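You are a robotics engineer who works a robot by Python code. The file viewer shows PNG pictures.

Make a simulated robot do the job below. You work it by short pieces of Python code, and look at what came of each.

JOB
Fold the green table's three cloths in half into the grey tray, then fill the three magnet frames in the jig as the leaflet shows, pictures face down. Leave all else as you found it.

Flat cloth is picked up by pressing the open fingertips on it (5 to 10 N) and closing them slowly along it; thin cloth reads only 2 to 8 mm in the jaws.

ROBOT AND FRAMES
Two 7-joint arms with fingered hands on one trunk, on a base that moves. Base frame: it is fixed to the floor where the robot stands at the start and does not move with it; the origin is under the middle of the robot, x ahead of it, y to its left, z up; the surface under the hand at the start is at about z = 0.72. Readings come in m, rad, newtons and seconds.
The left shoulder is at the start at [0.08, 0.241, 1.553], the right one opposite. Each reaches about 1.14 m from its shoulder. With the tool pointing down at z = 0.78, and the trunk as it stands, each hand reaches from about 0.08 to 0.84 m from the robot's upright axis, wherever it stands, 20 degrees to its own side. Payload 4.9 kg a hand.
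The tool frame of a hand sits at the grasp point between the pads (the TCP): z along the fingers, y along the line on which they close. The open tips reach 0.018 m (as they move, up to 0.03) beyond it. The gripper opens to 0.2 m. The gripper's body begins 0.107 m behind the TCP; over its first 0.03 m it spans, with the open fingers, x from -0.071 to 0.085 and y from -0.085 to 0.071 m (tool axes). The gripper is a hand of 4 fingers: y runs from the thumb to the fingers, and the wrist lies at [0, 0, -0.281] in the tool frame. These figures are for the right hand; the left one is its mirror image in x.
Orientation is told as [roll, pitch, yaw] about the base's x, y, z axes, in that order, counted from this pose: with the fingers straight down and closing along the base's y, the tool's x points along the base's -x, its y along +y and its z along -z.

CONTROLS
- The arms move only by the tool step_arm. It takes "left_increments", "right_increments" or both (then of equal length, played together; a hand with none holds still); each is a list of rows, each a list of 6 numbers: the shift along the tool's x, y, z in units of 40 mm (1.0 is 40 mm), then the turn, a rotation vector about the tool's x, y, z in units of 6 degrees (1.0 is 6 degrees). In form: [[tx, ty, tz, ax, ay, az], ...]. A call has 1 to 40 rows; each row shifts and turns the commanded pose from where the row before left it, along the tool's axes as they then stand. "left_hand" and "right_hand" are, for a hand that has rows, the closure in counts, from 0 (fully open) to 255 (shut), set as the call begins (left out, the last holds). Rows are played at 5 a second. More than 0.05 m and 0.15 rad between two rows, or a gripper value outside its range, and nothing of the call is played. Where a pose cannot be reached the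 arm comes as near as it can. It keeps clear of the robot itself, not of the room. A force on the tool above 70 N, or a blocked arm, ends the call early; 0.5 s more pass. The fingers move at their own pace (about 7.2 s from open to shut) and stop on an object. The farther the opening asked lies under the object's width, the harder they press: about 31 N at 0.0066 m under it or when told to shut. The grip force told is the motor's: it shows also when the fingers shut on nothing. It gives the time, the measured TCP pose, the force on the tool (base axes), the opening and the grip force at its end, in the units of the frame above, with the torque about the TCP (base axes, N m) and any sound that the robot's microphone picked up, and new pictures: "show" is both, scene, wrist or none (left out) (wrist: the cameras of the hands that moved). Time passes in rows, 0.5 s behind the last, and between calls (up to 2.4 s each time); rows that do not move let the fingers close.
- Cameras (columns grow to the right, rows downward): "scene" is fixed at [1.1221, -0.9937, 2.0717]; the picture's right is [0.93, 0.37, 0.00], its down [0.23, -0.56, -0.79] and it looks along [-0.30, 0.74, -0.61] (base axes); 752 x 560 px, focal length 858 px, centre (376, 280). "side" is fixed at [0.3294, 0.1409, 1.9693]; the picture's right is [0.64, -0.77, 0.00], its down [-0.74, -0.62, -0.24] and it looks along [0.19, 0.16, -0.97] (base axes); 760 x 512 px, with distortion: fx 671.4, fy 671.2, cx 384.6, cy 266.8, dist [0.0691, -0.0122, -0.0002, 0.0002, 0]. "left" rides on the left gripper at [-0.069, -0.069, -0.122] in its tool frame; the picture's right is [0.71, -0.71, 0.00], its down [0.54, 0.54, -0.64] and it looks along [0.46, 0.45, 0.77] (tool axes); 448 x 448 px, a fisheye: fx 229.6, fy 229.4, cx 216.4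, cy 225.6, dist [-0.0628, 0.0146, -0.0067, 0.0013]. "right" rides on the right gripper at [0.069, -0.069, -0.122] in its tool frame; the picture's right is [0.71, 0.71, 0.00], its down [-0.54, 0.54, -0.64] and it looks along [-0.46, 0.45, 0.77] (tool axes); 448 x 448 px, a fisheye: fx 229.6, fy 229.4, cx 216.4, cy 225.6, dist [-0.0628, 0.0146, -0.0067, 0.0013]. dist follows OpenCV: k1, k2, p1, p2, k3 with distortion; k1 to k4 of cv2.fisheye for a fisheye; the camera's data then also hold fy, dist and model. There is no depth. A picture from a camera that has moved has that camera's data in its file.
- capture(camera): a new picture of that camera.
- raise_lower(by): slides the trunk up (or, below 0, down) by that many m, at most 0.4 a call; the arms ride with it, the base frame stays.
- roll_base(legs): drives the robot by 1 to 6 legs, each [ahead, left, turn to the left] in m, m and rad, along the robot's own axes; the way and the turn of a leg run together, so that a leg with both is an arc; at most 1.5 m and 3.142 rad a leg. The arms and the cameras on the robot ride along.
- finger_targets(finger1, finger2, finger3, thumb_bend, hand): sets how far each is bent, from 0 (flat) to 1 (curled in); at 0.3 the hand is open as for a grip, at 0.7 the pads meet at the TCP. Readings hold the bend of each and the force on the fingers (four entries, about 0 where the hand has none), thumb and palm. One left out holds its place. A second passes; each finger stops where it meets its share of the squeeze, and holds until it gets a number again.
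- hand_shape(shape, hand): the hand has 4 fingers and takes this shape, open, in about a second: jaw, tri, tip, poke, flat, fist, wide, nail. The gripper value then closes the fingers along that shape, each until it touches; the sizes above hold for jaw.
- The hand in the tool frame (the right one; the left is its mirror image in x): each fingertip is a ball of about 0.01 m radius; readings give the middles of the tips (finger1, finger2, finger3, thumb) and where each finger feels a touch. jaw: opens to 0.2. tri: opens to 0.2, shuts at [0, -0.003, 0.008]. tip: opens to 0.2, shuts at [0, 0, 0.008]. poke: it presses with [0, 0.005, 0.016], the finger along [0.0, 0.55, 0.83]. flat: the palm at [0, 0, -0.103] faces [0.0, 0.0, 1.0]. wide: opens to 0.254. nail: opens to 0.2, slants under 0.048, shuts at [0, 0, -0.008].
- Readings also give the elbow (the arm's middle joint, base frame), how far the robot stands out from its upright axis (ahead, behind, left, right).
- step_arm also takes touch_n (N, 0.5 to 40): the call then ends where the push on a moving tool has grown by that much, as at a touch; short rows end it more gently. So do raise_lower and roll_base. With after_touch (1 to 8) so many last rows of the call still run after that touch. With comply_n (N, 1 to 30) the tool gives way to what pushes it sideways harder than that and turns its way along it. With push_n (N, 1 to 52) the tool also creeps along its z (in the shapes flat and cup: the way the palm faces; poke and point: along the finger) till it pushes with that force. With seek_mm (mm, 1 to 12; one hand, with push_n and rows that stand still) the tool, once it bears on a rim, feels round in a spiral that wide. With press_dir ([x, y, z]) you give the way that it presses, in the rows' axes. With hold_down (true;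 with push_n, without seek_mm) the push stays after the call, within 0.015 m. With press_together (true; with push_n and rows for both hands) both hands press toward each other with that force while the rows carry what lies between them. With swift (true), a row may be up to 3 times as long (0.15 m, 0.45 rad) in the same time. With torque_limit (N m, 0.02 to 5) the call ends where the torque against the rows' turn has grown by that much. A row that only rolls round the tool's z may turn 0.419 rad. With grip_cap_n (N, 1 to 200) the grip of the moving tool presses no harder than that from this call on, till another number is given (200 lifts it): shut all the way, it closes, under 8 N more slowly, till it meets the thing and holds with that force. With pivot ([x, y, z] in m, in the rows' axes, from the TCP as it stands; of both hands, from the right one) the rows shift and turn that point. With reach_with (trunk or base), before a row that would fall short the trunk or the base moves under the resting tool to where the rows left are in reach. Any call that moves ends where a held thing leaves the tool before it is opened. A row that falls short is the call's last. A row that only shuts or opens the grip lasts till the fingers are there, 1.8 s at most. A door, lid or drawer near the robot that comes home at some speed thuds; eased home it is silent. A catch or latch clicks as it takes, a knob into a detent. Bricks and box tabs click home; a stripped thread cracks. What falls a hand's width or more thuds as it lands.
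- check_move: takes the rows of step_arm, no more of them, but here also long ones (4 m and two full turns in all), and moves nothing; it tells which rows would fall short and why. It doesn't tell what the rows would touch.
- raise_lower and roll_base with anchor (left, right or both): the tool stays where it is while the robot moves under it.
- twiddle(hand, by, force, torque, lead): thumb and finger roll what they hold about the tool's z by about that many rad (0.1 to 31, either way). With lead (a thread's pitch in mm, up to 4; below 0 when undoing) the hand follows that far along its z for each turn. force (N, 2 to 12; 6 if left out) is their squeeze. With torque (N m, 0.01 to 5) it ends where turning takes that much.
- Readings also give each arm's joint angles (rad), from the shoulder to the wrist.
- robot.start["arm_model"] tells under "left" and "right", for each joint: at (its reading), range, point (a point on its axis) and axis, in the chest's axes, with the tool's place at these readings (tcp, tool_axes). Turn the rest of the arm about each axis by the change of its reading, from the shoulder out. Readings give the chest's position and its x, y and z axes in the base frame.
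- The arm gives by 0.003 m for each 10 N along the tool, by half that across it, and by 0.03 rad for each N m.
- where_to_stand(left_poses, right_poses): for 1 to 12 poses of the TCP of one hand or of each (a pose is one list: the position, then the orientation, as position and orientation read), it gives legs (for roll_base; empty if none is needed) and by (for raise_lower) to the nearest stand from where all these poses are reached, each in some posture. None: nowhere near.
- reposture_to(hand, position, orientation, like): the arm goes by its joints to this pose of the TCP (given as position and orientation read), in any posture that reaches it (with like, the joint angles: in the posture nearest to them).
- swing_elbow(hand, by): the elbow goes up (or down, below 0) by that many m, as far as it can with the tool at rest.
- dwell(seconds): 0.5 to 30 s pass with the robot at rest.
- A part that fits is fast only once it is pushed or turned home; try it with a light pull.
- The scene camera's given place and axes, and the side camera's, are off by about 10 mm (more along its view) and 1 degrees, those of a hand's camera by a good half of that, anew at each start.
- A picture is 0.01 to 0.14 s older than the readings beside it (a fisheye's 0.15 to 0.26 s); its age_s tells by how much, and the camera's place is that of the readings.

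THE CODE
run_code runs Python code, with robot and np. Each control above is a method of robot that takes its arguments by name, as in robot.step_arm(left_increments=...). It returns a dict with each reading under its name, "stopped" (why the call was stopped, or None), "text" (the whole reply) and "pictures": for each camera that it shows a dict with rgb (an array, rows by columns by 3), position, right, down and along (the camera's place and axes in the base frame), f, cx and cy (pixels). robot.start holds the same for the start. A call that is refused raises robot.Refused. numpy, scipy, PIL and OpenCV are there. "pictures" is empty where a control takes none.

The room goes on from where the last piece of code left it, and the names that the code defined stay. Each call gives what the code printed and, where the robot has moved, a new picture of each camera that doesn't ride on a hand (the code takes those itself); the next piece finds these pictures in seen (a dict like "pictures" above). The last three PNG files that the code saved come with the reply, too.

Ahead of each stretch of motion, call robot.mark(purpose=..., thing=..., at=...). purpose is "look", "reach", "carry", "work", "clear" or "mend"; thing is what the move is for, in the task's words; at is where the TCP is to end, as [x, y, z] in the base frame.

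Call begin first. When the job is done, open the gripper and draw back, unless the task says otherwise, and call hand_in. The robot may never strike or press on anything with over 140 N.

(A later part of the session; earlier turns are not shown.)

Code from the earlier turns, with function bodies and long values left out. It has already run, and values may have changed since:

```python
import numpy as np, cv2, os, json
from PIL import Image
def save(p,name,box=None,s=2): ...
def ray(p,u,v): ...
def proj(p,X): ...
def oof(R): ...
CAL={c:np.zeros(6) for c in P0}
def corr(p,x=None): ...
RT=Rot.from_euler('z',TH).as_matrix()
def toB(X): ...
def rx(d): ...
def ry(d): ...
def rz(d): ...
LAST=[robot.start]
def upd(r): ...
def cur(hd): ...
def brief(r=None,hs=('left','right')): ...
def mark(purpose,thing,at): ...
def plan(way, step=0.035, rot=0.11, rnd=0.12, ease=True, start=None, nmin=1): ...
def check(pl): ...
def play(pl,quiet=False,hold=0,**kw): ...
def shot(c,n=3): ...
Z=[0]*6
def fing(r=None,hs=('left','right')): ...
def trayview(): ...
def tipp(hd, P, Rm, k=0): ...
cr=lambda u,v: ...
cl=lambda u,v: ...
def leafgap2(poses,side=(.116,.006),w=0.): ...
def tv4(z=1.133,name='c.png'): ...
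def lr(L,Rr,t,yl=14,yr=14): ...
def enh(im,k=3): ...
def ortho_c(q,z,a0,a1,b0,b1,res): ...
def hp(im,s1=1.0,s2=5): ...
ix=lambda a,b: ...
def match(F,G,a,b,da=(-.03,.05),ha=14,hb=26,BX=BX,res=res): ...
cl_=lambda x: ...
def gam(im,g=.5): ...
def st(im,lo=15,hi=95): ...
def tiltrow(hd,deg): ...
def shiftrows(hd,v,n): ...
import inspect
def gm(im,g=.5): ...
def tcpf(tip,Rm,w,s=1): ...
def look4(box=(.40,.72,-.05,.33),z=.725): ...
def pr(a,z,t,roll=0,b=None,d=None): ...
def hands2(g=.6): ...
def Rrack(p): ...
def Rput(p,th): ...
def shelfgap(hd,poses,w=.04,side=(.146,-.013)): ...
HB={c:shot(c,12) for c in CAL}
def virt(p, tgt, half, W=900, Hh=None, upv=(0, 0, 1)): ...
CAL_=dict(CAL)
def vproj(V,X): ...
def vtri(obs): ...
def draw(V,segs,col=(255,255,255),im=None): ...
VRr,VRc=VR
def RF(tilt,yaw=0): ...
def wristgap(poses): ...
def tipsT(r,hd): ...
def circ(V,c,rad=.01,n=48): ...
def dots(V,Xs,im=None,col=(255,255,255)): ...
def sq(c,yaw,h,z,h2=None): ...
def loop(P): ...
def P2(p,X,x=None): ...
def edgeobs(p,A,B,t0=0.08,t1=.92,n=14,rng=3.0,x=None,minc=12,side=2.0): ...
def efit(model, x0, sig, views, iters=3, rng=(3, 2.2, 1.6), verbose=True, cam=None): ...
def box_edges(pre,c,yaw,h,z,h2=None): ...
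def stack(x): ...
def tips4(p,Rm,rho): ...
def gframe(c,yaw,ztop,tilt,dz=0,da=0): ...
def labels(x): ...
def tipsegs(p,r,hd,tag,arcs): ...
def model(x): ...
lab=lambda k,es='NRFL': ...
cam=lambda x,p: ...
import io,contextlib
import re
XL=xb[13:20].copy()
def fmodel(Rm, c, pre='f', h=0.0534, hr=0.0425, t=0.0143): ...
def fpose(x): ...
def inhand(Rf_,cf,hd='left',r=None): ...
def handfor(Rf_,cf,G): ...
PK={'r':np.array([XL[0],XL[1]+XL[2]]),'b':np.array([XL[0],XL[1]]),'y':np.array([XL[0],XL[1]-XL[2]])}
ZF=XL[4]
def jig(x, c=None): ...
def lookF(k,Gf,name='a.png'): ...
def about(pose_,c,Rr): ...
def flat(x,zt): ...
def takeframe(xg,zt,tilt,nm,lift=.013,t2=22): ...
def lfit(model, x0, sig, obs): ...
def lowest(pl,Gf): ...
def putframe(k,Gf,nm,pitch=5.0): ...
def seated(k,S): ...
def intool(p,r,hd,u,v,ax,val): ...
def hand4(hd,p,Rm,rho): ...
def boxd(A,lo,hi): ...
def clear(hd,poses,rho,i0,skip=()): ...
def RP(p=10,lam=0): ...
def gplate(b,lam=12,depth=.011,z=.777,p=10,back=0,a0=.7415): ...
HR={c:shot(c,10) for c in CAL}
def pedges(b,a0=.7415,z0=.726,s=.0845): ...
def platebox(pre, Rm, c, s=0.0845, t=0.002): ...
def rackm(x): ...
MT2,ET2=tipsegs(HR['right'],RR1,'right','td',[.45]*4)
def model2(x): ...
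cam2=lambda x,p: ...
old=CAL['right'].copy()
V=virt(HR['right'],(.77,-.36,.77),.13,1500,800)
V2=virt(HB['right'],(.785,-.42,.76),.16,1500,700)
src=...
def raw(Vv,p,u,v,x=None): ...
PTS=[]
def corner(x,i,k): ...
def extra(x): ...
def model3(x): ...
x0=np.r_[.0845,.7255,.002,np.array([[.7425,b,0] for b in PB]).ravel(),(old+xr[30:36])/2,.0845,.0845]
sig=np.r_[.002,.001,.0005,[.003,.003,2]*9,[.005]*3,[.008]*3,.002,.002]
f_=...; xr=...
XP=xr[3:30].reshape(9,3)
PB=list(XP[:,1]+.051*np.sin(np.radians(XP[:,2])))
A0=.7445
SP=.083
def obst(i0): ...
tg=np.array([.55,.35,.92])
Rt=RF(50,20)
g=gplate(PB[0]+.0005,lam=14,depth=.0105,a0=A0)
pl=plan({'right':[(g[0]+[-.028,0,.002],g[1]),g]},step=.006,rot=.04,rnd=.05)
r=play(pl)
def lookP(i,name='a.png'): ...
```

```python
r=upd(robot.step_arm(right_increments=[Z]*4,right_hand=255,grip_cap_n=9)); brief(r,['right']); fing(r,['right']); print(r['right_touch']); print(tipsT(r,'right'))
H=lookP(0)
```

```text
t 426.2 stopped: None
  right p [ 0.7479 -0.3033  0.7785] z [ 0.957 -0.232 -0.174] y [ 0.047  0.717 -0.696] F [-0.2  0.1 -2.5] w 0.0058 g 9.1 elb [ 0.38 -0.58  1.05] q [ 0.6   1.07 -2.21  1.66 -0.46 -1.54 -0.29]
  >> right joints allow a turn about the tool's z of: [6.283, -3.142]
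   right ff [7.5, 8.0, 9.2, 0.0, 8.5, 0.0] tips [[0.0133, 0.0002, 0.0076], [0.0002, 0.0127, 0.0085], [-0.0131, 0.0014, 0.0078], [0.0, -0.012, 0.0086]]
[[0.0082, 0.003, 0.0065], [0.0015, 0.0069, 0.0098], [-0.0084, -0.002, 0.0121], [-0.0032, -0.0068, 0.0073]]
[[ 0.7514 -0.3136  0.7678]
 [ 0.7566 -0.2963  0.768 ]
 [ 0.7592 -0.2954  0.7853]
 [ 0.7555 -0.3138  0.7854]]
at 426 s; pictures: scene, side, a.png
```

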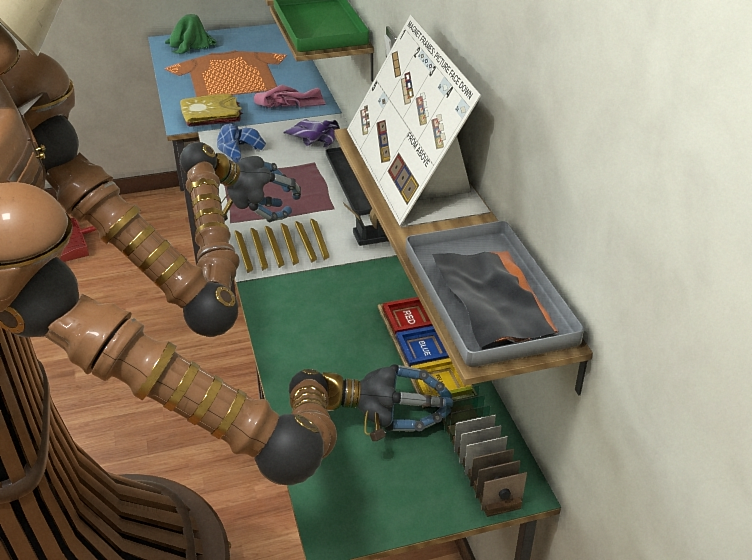

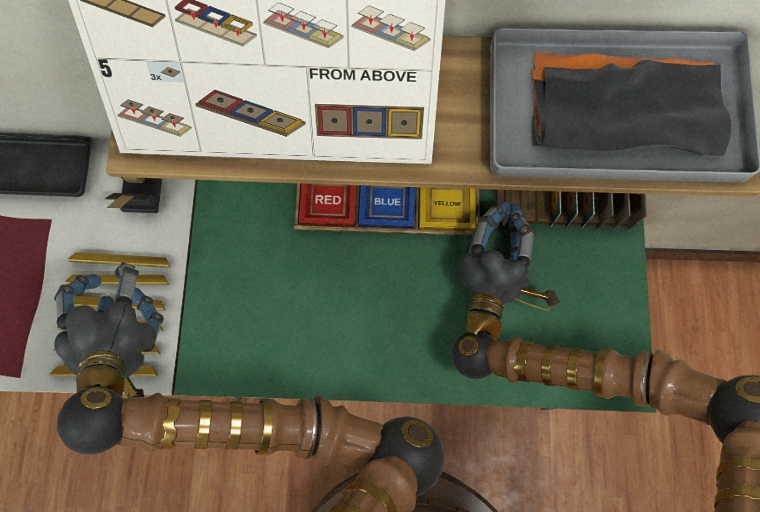

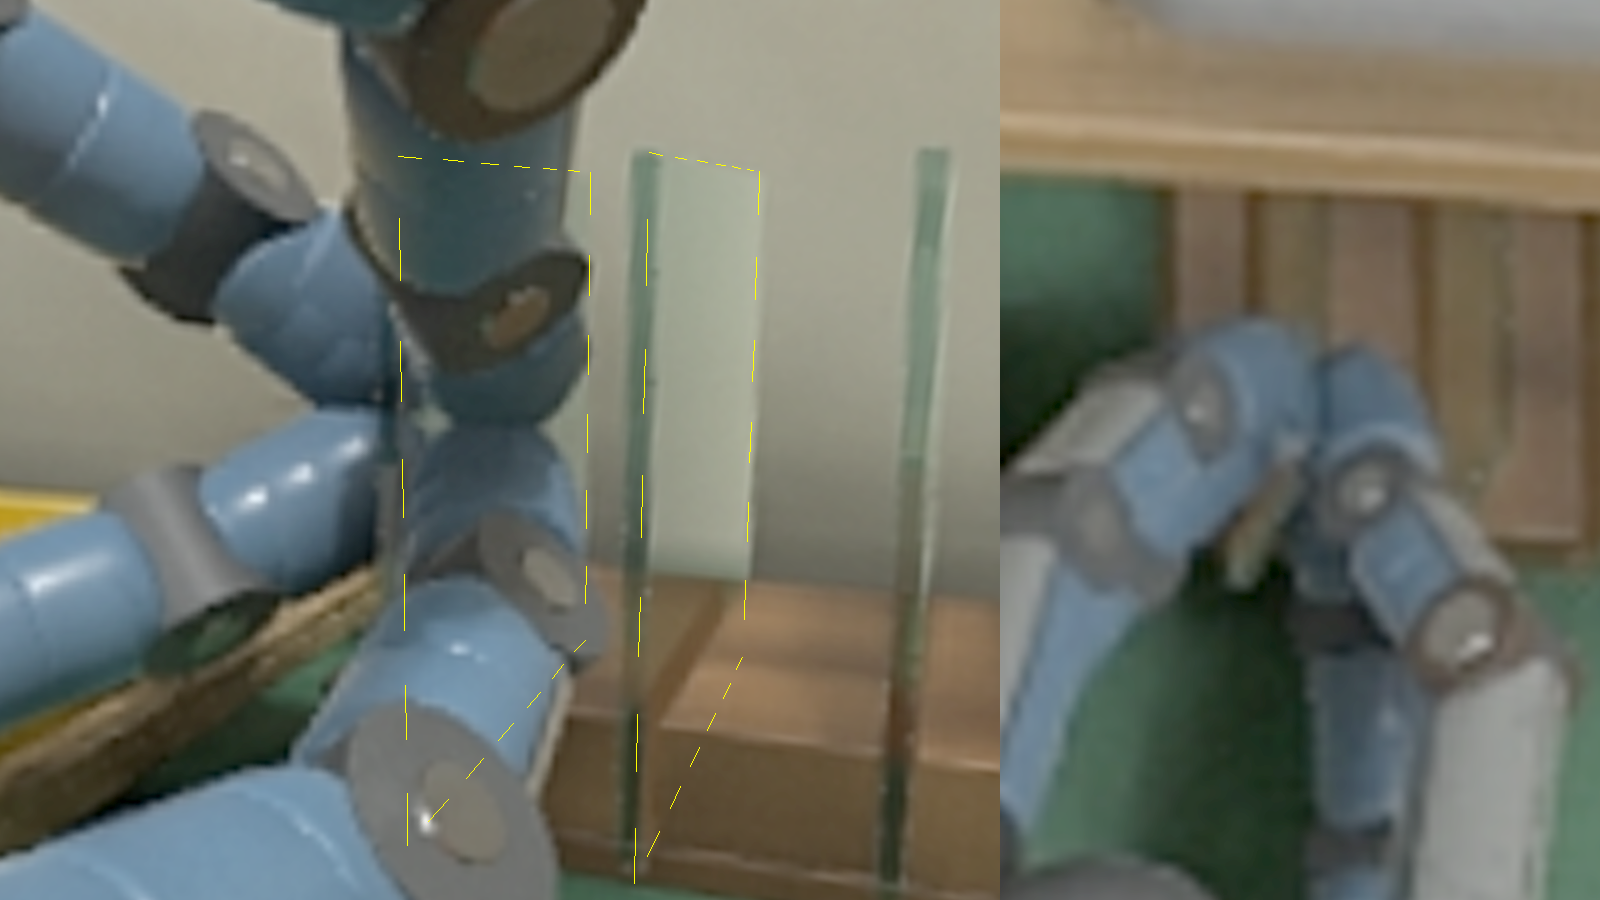

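```python
def pmodel(Rm,c,pre='p',t=.002):
    M={}
    for k,z in(('t',t/2),('b',-t/2),('m',0)):
        for nm,(A,B) in box_edges(pre+k,(0,0),0,SP/2,z).items(): M[nm]=(Rm@A+c,Rm@B+c)
    return M
def extract(i,nm):
    T_=tipsT(LAST[0],'right'); m=T_.mean(0); m[1]=.5*(m[1]+PB[i])
    def hp(dm,lam): Rm=RP(10,lam); return m+dm-Rm[:,2]*.008,Rm
    way=[hp([-.006,0,.001],10),hp([-.013,0,.004],1),hp([-.018,.002,.028],0)]
    Gp=(RP(10,0).T@rx(90),RP(10,0).T@(np.array([A0+SP/2,m[1],.7257+SP/2])-hp([0,0,0],0)[0]))
    return way,Gp
way,Gp=extract(0,'pane')
pl=plan({'right':way},step=.005,rot=.05,rnd=.06); print(len(pl['right'][0]),clear('right',pl['right'][1],.013,1))
mark('carry','first clear pane',(.76,.046,.785))
r=play(pl); fing(r,['right']); print(r['right_touch'])
def lookH(Gp,name='a.png',half=.075):
    H={c:shot(c,6) for c in('right','side','scene')}; p,Rm=cur('right'); Rq,c=Rm@Gp[0],p+Rm@Gp[1]; M=pmodel(Rq,c); E=[M['pm'+e] for e in 'NRFL']
    V=virt(H['right'],c-Rq[:,0]*.01,half,1000,1000,upv=Rq[:,0]); ims=[draw(v,E,im=gm(v['rgb'],.7),col=(255,255,0)) for v in(V,virt(H['side'],c,.07,500,500,upv=(1,0,0)),virt(H['scene'],c,.07,500,500))]
    Image.fromarray(np.hstack([ims[0],np.vstack(ims[1:])])).save(name); return H,V
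H,V=lookH(Gp)
```

```text
11 {'table': 0.0113, 'jig': 0.0111, 'frames': 0.012, 'rack': 0.0141, 'p1': 0.0045, 'p2': 0.0285}
t 428.8 stopped: None
  right p [ 0.7297 -0.3032  0.8057] z [ 0.985 -0.008 -0.17 ] y [-0.114  0.707 -0.698] F [ 0.5 -0.3 -4.2] w 0.0056 g 9.0 elb [ 0.38 -0.63  1.1 ] q [ 0.7   1.2  -2.33  1.82 -0.56 -1.39 -0.24]
  >> right joints allow a turn about the tool's z of: [4.363, -2.967]
   right ff [8.4, 8.9, 9.5, 0.0, 9.3, 0.1] tips [[0.0127, -0.0004, 0.0082], [-0.0009, 0.0119, 0.0082], [-0.012, -0.0001, 0.0078], [0.0, -0.012, 0.0086]]
[[0.0074, 0.0018, 0.0086], [0.0014, 0.0069, 0.0075], [-0.0081, -0.0029, 0.0089], [-0.0021, -0.0073, 0.0074]]
at 429 s; pictures: scene, side, a.png
```

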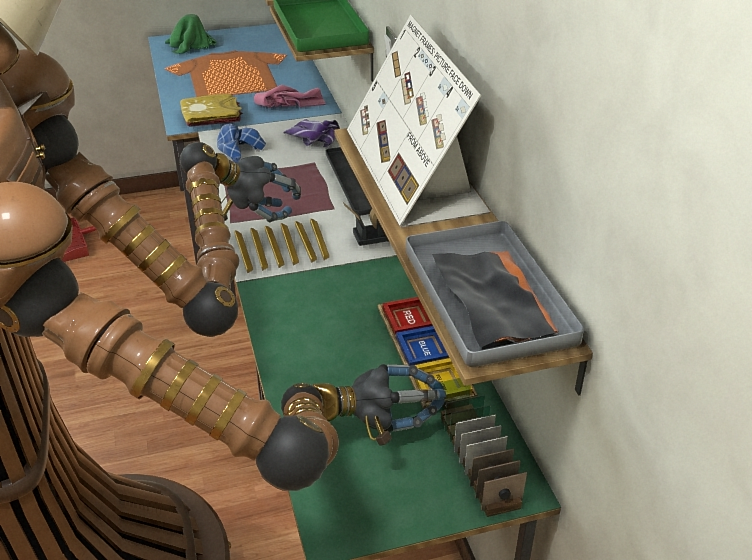

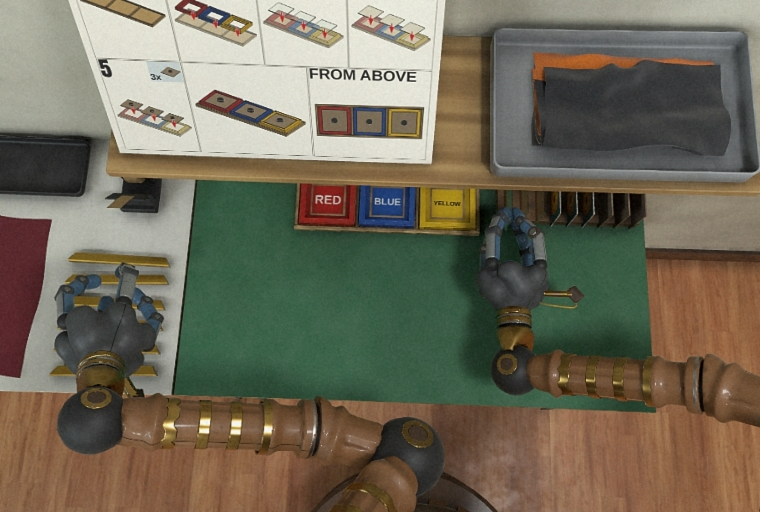

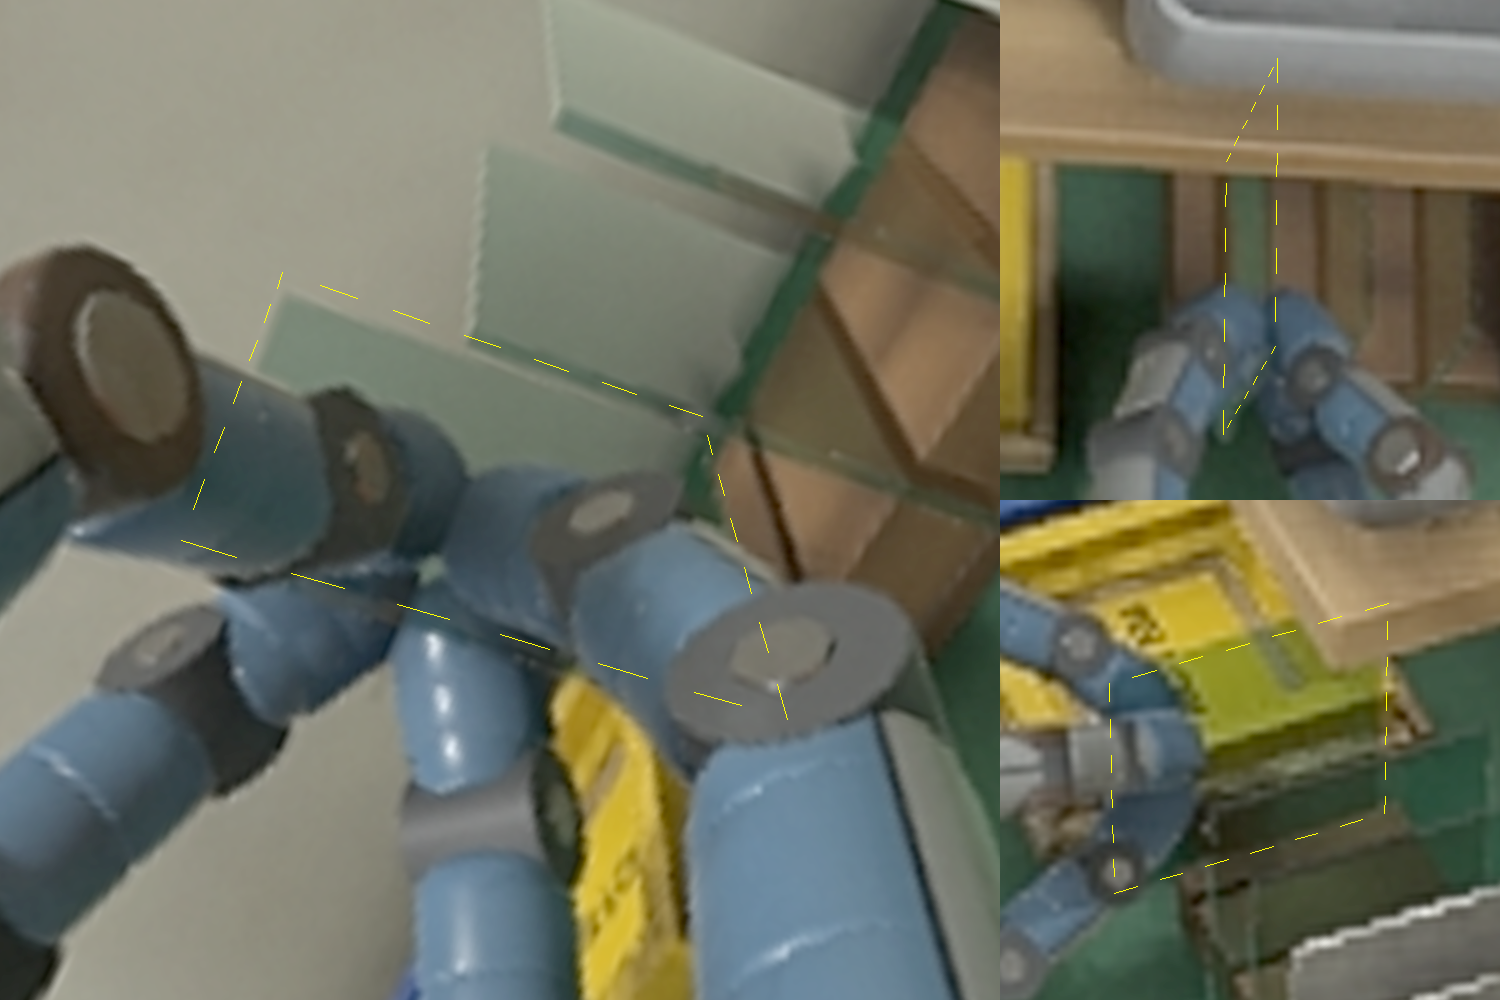

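```python
ZL=ZF+.0032; HW=.043
FC={'r':PK['r']+[.0005,0],'b':PK['b']+[.001,.0005],'y':PK['y']+[.0007,0]}; FY={'r':0,'b':0,'y':0}
def platepose(k,th,gapa=.005,dz=.02,db=0,roll=0,zl=None):
    Rq=rz(FY[k])@ry(th)@rx(roll); e=np.r_[FC[k]+(rz(FY[k])@[HW-gapa,db,0])[:2],(zl or ZL)+dz]     # far bottom edge's middle
    return Rq,e-Rq@[SP/2,0,-.001]
def plateclear(poses,Gp,i0):
    res={}
    for p,Rm in poses:
        M=pmodel(Rm@Gp[0],p+Rm@Gp[1]); X=np.concatenate([np.linspace(*M['pm'+e],8) for e in 'NRFL']); A=np.c_[X,np.full(len(X),.001)]
        for k,(lo,hi) in obst(i0).items(): res[k]=min(res.get(k,9),boxd(A,lo,hi))
    return {k:round(float(v),4) for k,v in res.items() if v<.03}
def carryplan(k,i,Gp,zl=None,th=36):
    p,Rm=cur('right'); c=p+Rm@Gp[1]; R1,c1=platepose(k,th,dz=.022,zl=zl)
    L_=c1[1]-c[1]; s1=min(.055,.4*L_)
    way=[handfor(ry(4)@rx(72),np.array([.768,c[1]+s1,.812]),Gp),handfor(ry(24)@rx(24),np.array([.778,c[1]+s1+(L_-s1)*.68,.806]),Gp),handfor(R1,c1,Gp)]
    return plan({'right':way},step=.022,rot=.085,rnd=.15)
pl=carryplan('r',0,Gp); print(len(pl['right'][0]),pl['right'][1][-1][0]); print(clear('right',pl['right'][1],.013,1),plateclear(pl['right'][1],Gp,1)); check(pl)
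```

```text
22 [0.7591 0.049  0.7995]
{'frames': 0.0287, 'p1': 0.0153} {'jig': 0.0206, 'frames': 0.0104, 'rack': 0.0151}
CHECK 22 every row is in reach
right fingertips at the last pose, as now bent (base frame): [[0.583, 0.502, 0.803], [0.575, 0.496, 0.789], [0.567, 0.51, 0.787], [0.575, 0.516, 0.801]]
at 429 s; pictures: scene, side
```

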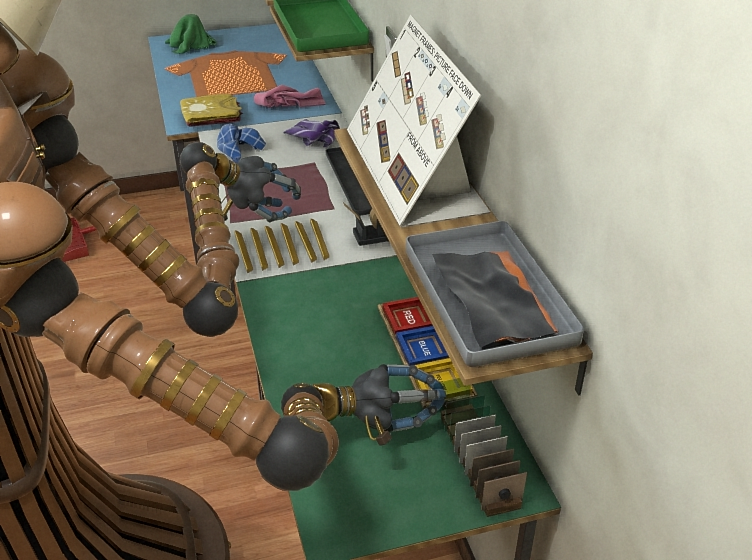

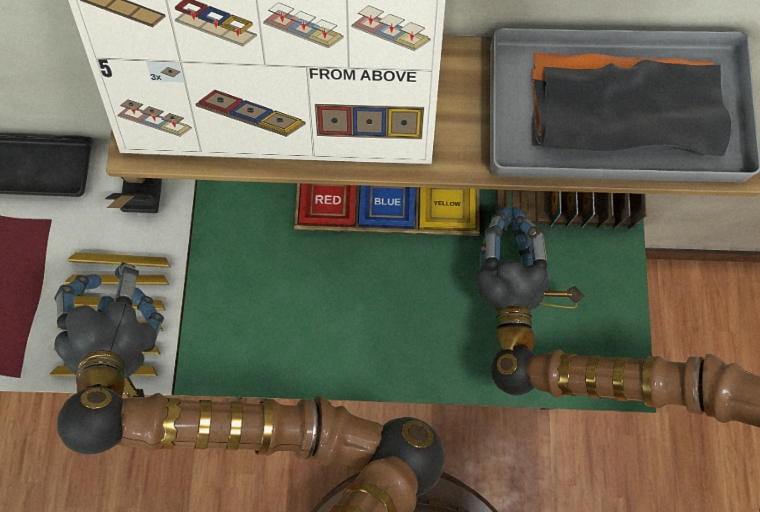

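```python
r=play(pl); fing(r,['right'])
def lookI(k,Gp,name='a.png',show=True):
    H={c:shot(c,8) for c in('right','side','scene')}; p,Rm=cur('right'); Rq,c=Rm@Gp[0],p+Rm@Gp[1]; M=pmodel(Rq,c); E=[M['pt'+e] for e in 'NRFL']
    if show: showI(H,k,E,name)
    return H
def recess(k,c=None,yw=None):
    c=FC[k] if c is None else c; yw=FY[k] if yw is None else yw; M={}
    M.update(box_edges('fs',c,yw,HW,ZF+.0128)); M.update(box_edges('ft',c,yw,.0534,ZF+.0143)); M.update(box_edges('fl',c,yw,HW,ZL)); M.update(box_edges('fw',c,yw,.034,ZL)); return M
def showI(H,k,E,name='a.png'):
    F=recess(k); EF=[F[q+e] for q in('fs','ft') for e in 'NRFL']; ims=[]
    for v in(virt(H['right'],np.r_[FC[k]+[.015,0],.745],.07,1500,900),virt(H['side'],np.r_[FC[k]-[.01,0],.755],.075,750,600,upv=(1,0,0)),virt(H['scene'],np.r_[FC[k]-[.01,0],.755],.085,750,600)):
        ims.append(draw(v,EF,im=draw(v,E,im=gm(v['rgb'],.7),col=(255,255,255)),col=(0,255,255)))
    Image.fromarray(np.vstack([ims[0],np.hstack(ims[1:])])).save(name)
H=lookI('r',Gp)
save(gm(virt(H['right'],np.r_[FC['r']+[.015,0],.745],.07,1500,900)['rgb'],.7),'b.png',s=1)
```

```text
t 434.4 stopped: None
  right p [0.7586 0.0496 0.8002] z [ 0.796 -0.171 -0.581] y [-0.513 -0.699 -0.498] F [-0.8  0.3 -0.9] w 0.0058 g 9.6 elb [ 0.46 -0.25  1.19] q [-0.26  1.41 -2.13  1.21  0.63 -1.35 -1.93]
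  >> right joints allow a turn about the tool's z of: [4.887, -1.222]
   right ff [8.7, 9.6, 10.4, 0.1, 10.8, 0.0] tips [[0.0127, -0.0004, 0.0082], [-0.0008, 0.0112, 0.0075], [-0.012, -0.0001, 0.0078], [0.0, -0.012, 0.0086]]
at 434 s; pictures: scene, side, a.png, b.png
```

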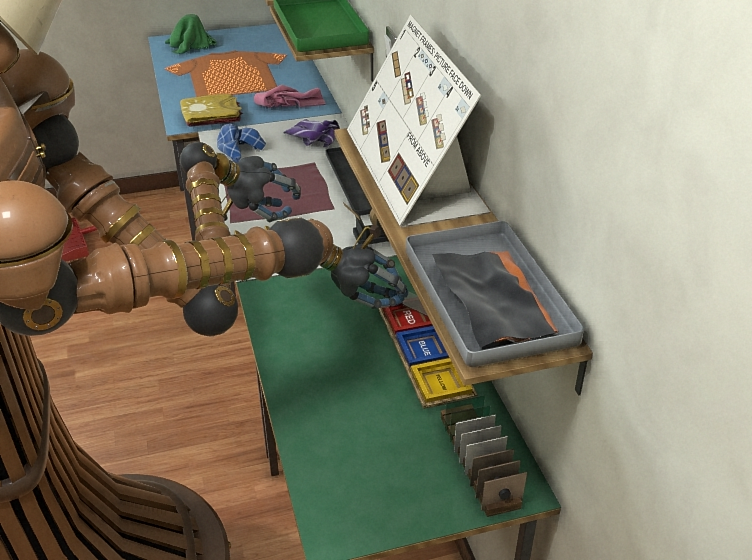

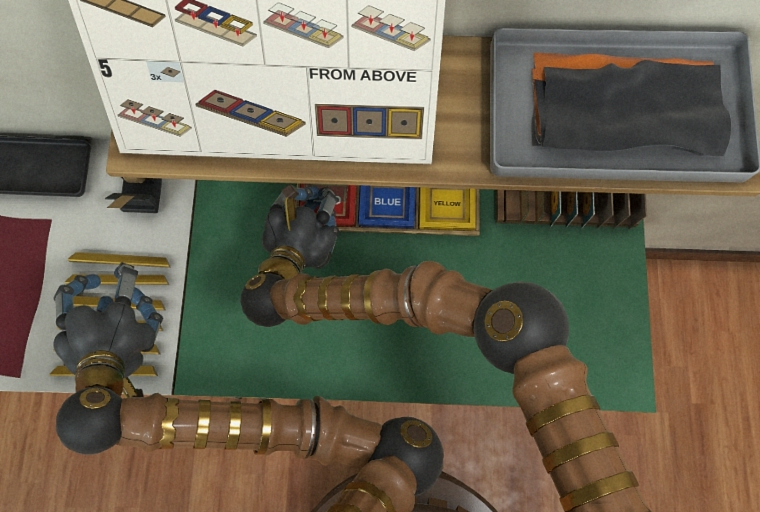

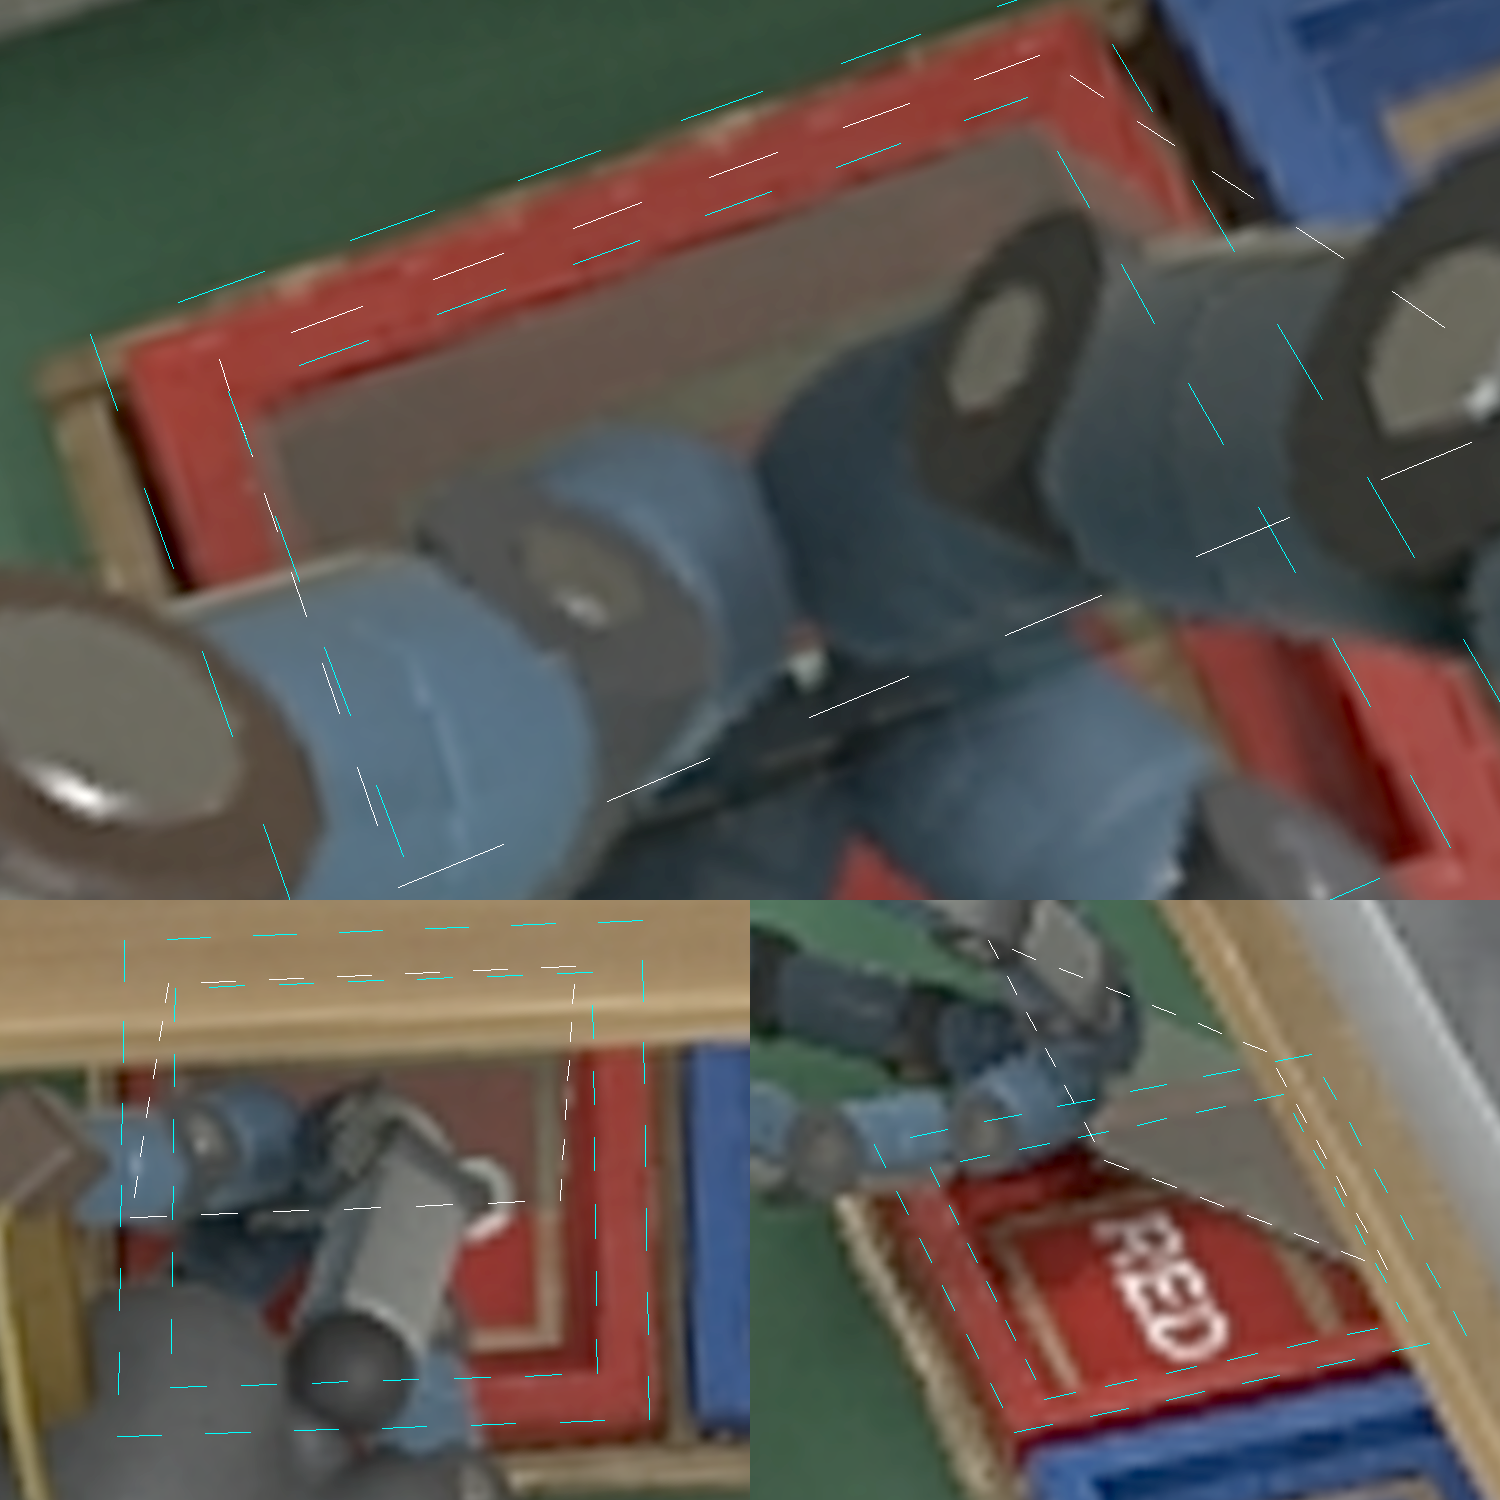

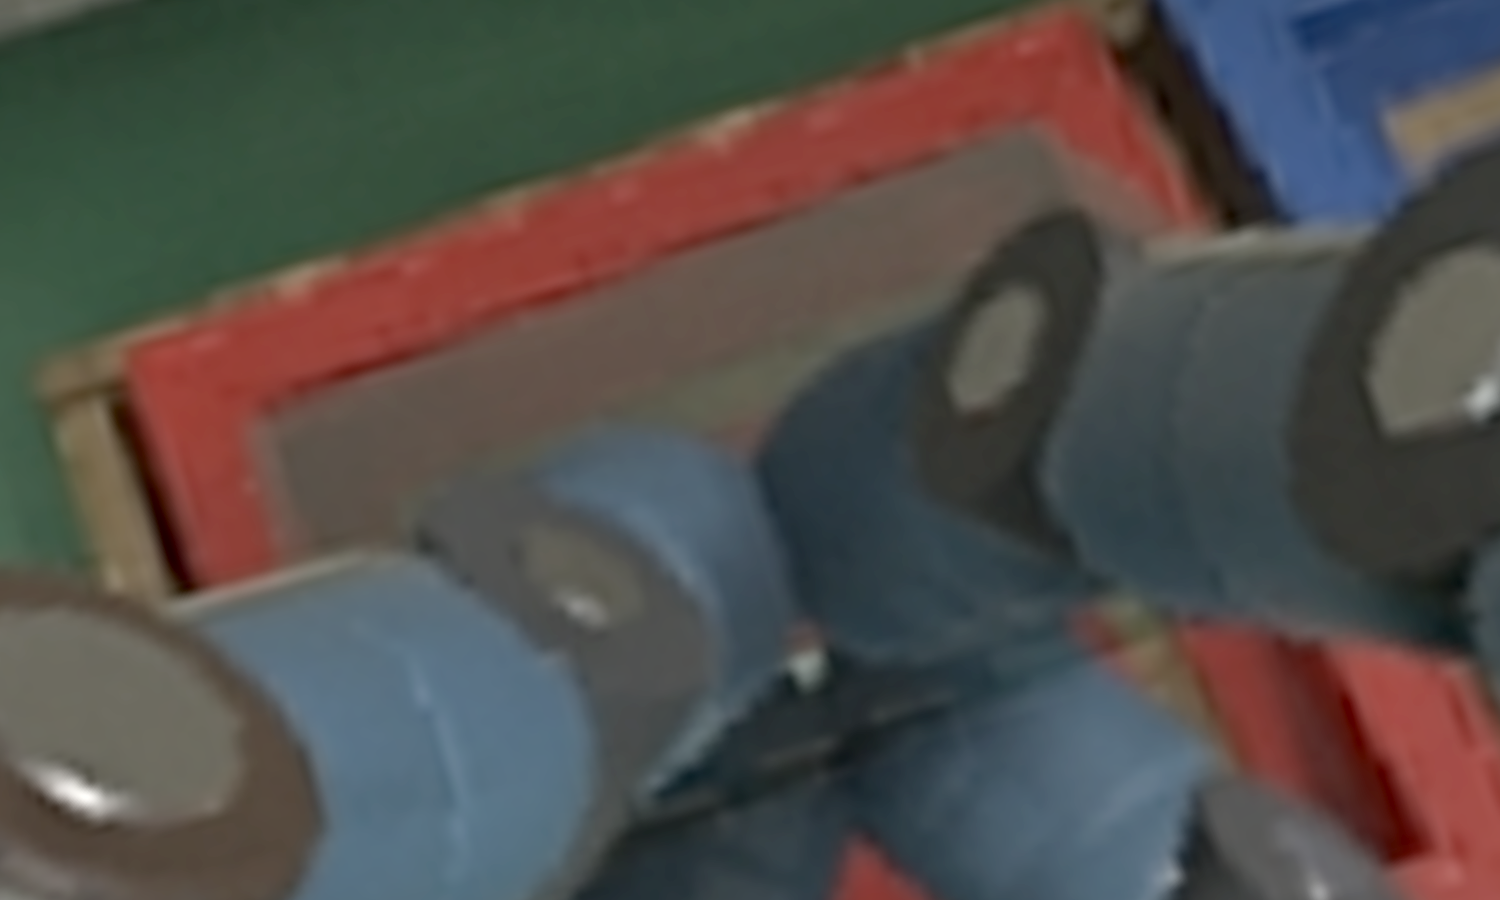

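```python
import inspect
print(Gp, FC, FY, cur('right'))
H=lookI('r',Gp)
Image.fromarray(cv2.resize(H['right']['rgb'],None,fx=2.5,fy=2.5,interpolation=cv2.INTER_CUBIC)).save('b.png')
```

```text
(array([[-0.1228, -0.6964,  0.7071],
       [-0.1228, -0.6964, -0.7071],
       [ 0.9848, -0.1736, -0.    ]]), array([0.0028, 0.0028, 0.0395])) {'r': array([0.785 , 0.0382]), 'b': array([ 0.7855, -0.0778]), 'y': array([ 0.7852, -0.1947])} {'r': 0, 'b': 0, 'y': 0} (array([0.7586, 0.0496, 0.8002]), array([[ 0.3208, -0.5131,  0.7961],
       [-0.6943, -0.6991, -0.1708],
       [ 0.6442, -0.498 , -0.5805]]))
at 434 s; pictures: a.png, b.png
```

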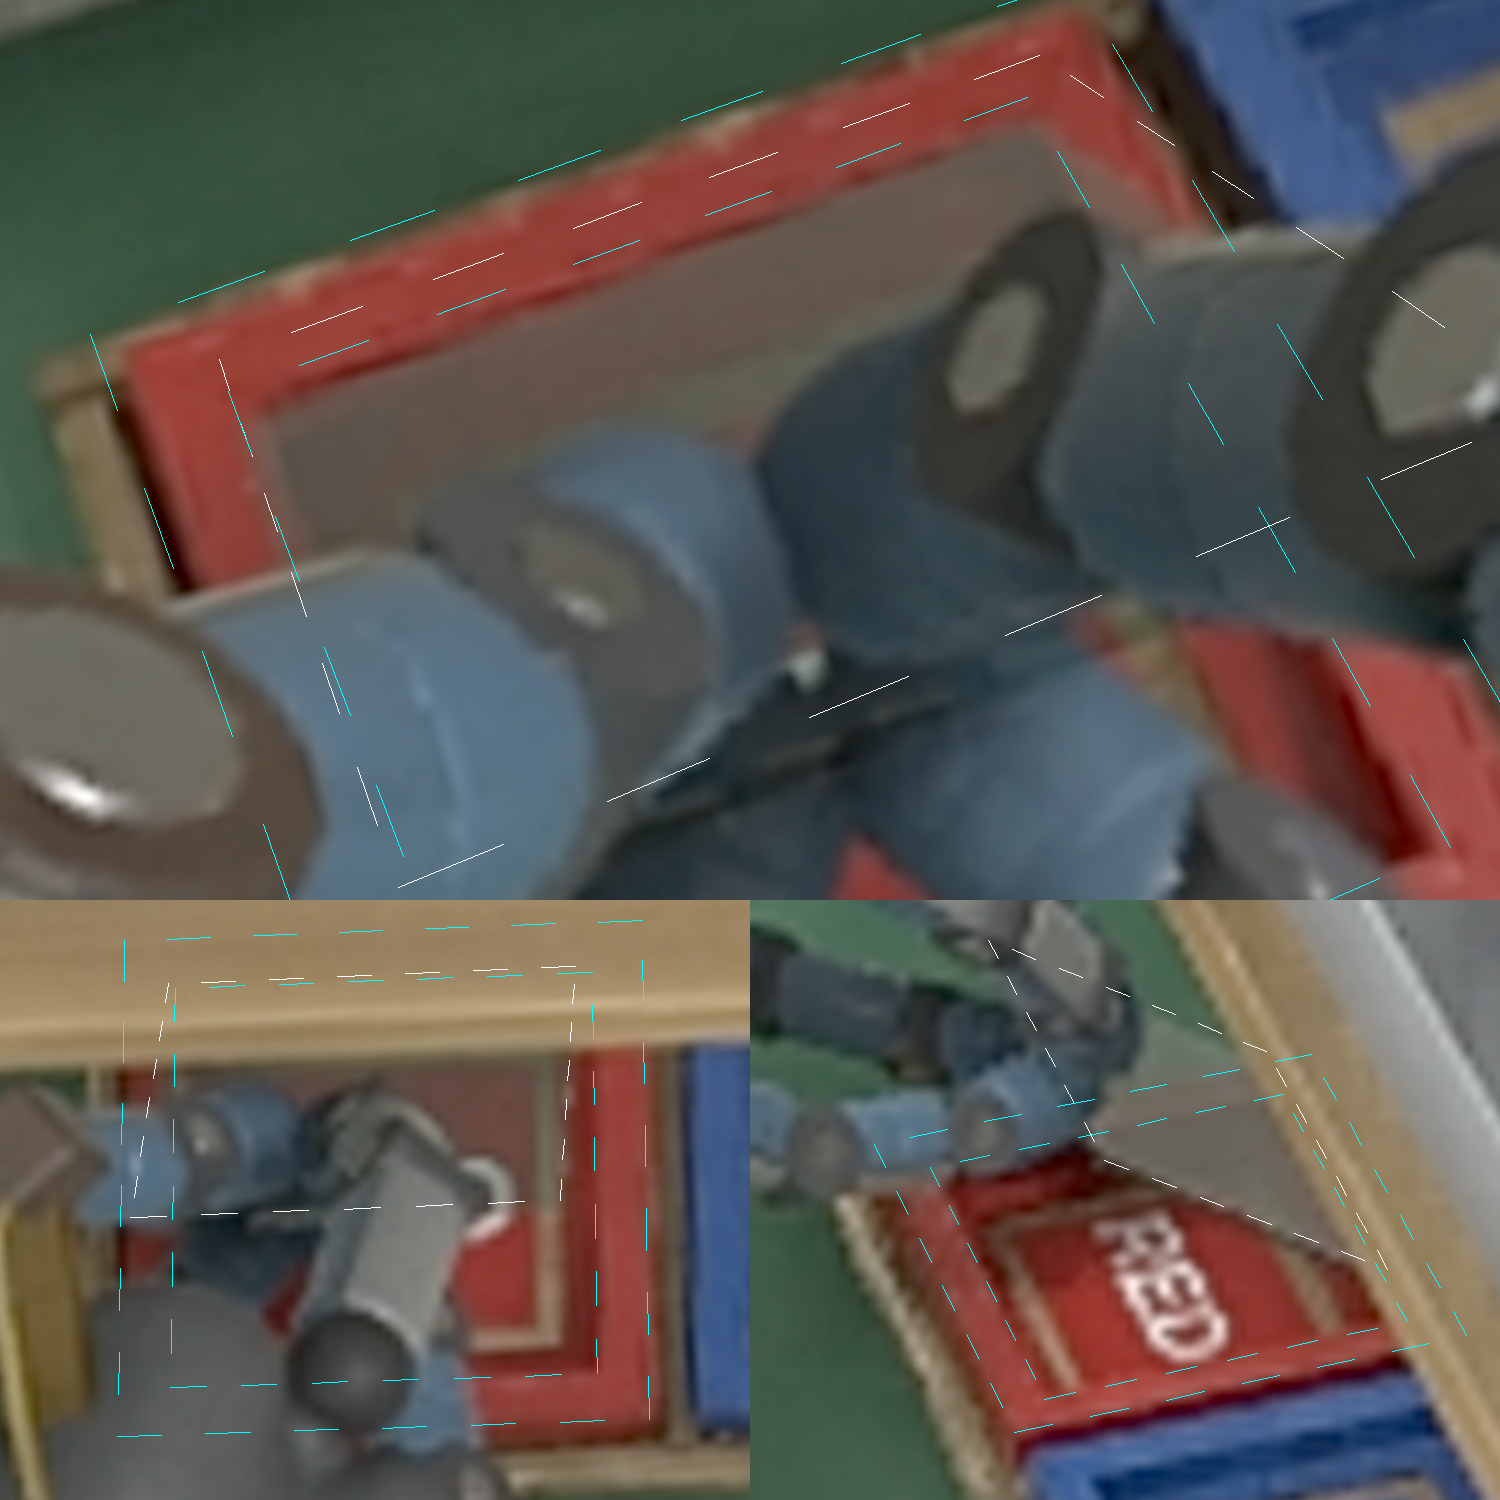

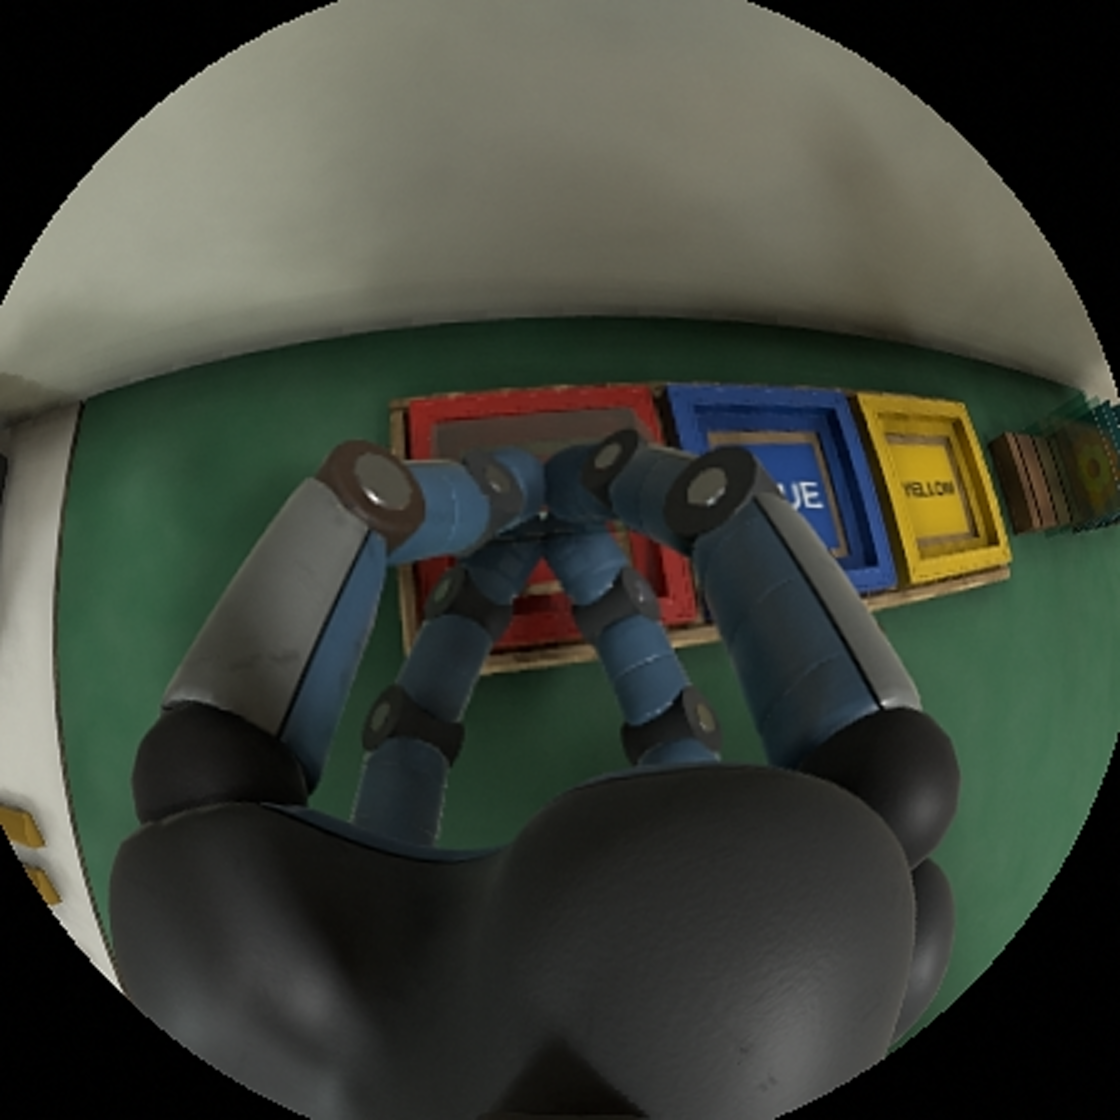

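```python
H={c:shot(c,16) for c in('right','side','scene')}
p,Rm=cur('right'); Rq,c=Rm@Gp[0],p+Rm@Gp[1]
VR=virt(H['right'],np.r_[FC['r']+[.015,0],.745],.07,1500,900)
VS=virt(H['scene'],c,.07,750,700); VD=virt(H['side'],c,.07,750,700,upv=(1,0,0))
def enh(im,g=.7):
    x=im.astype(float); lo,hi=np.percentile(x,.5),np.percentile(x,99); return (np.clip((x-lo)/(hi-lo),0,1)**g*255).astype(np.uint8)
Image.fromarray(np.vstack([enh(VR['rgb']),np.hstack([enh(VS['rgb']),enh(VD['rgb'])])])).save('a.png')
print(tipsT(LAST[0],'right'),Rq,c)
fing(hs=['right'])
```

```text
[[0.7694 0.0397 0.8038]
 [0.7586 0.0411 0.7898]
 [0.761  0.0567 0.788 ]
 [0.7716 0.0565 0.8012]] [[ 0.8076 -0.0044  0.5897]
 [ 0.0029  1.      0.0034]
 [-0.5897 -0.001   0.8076]] [0.7895 0.0389 0.7777]
   right ff [8.7, 9.6, 10.4, 0.1, 10.8, 0.0] tips [[0.0127, -0.0004, 0.0082], [-0.0008, 0.0112, 0.0075], [-0.012, -0.0001, 0.0078], [0.0, -0.012, 0.0086]]
at 434 s; pictures: a.png
```

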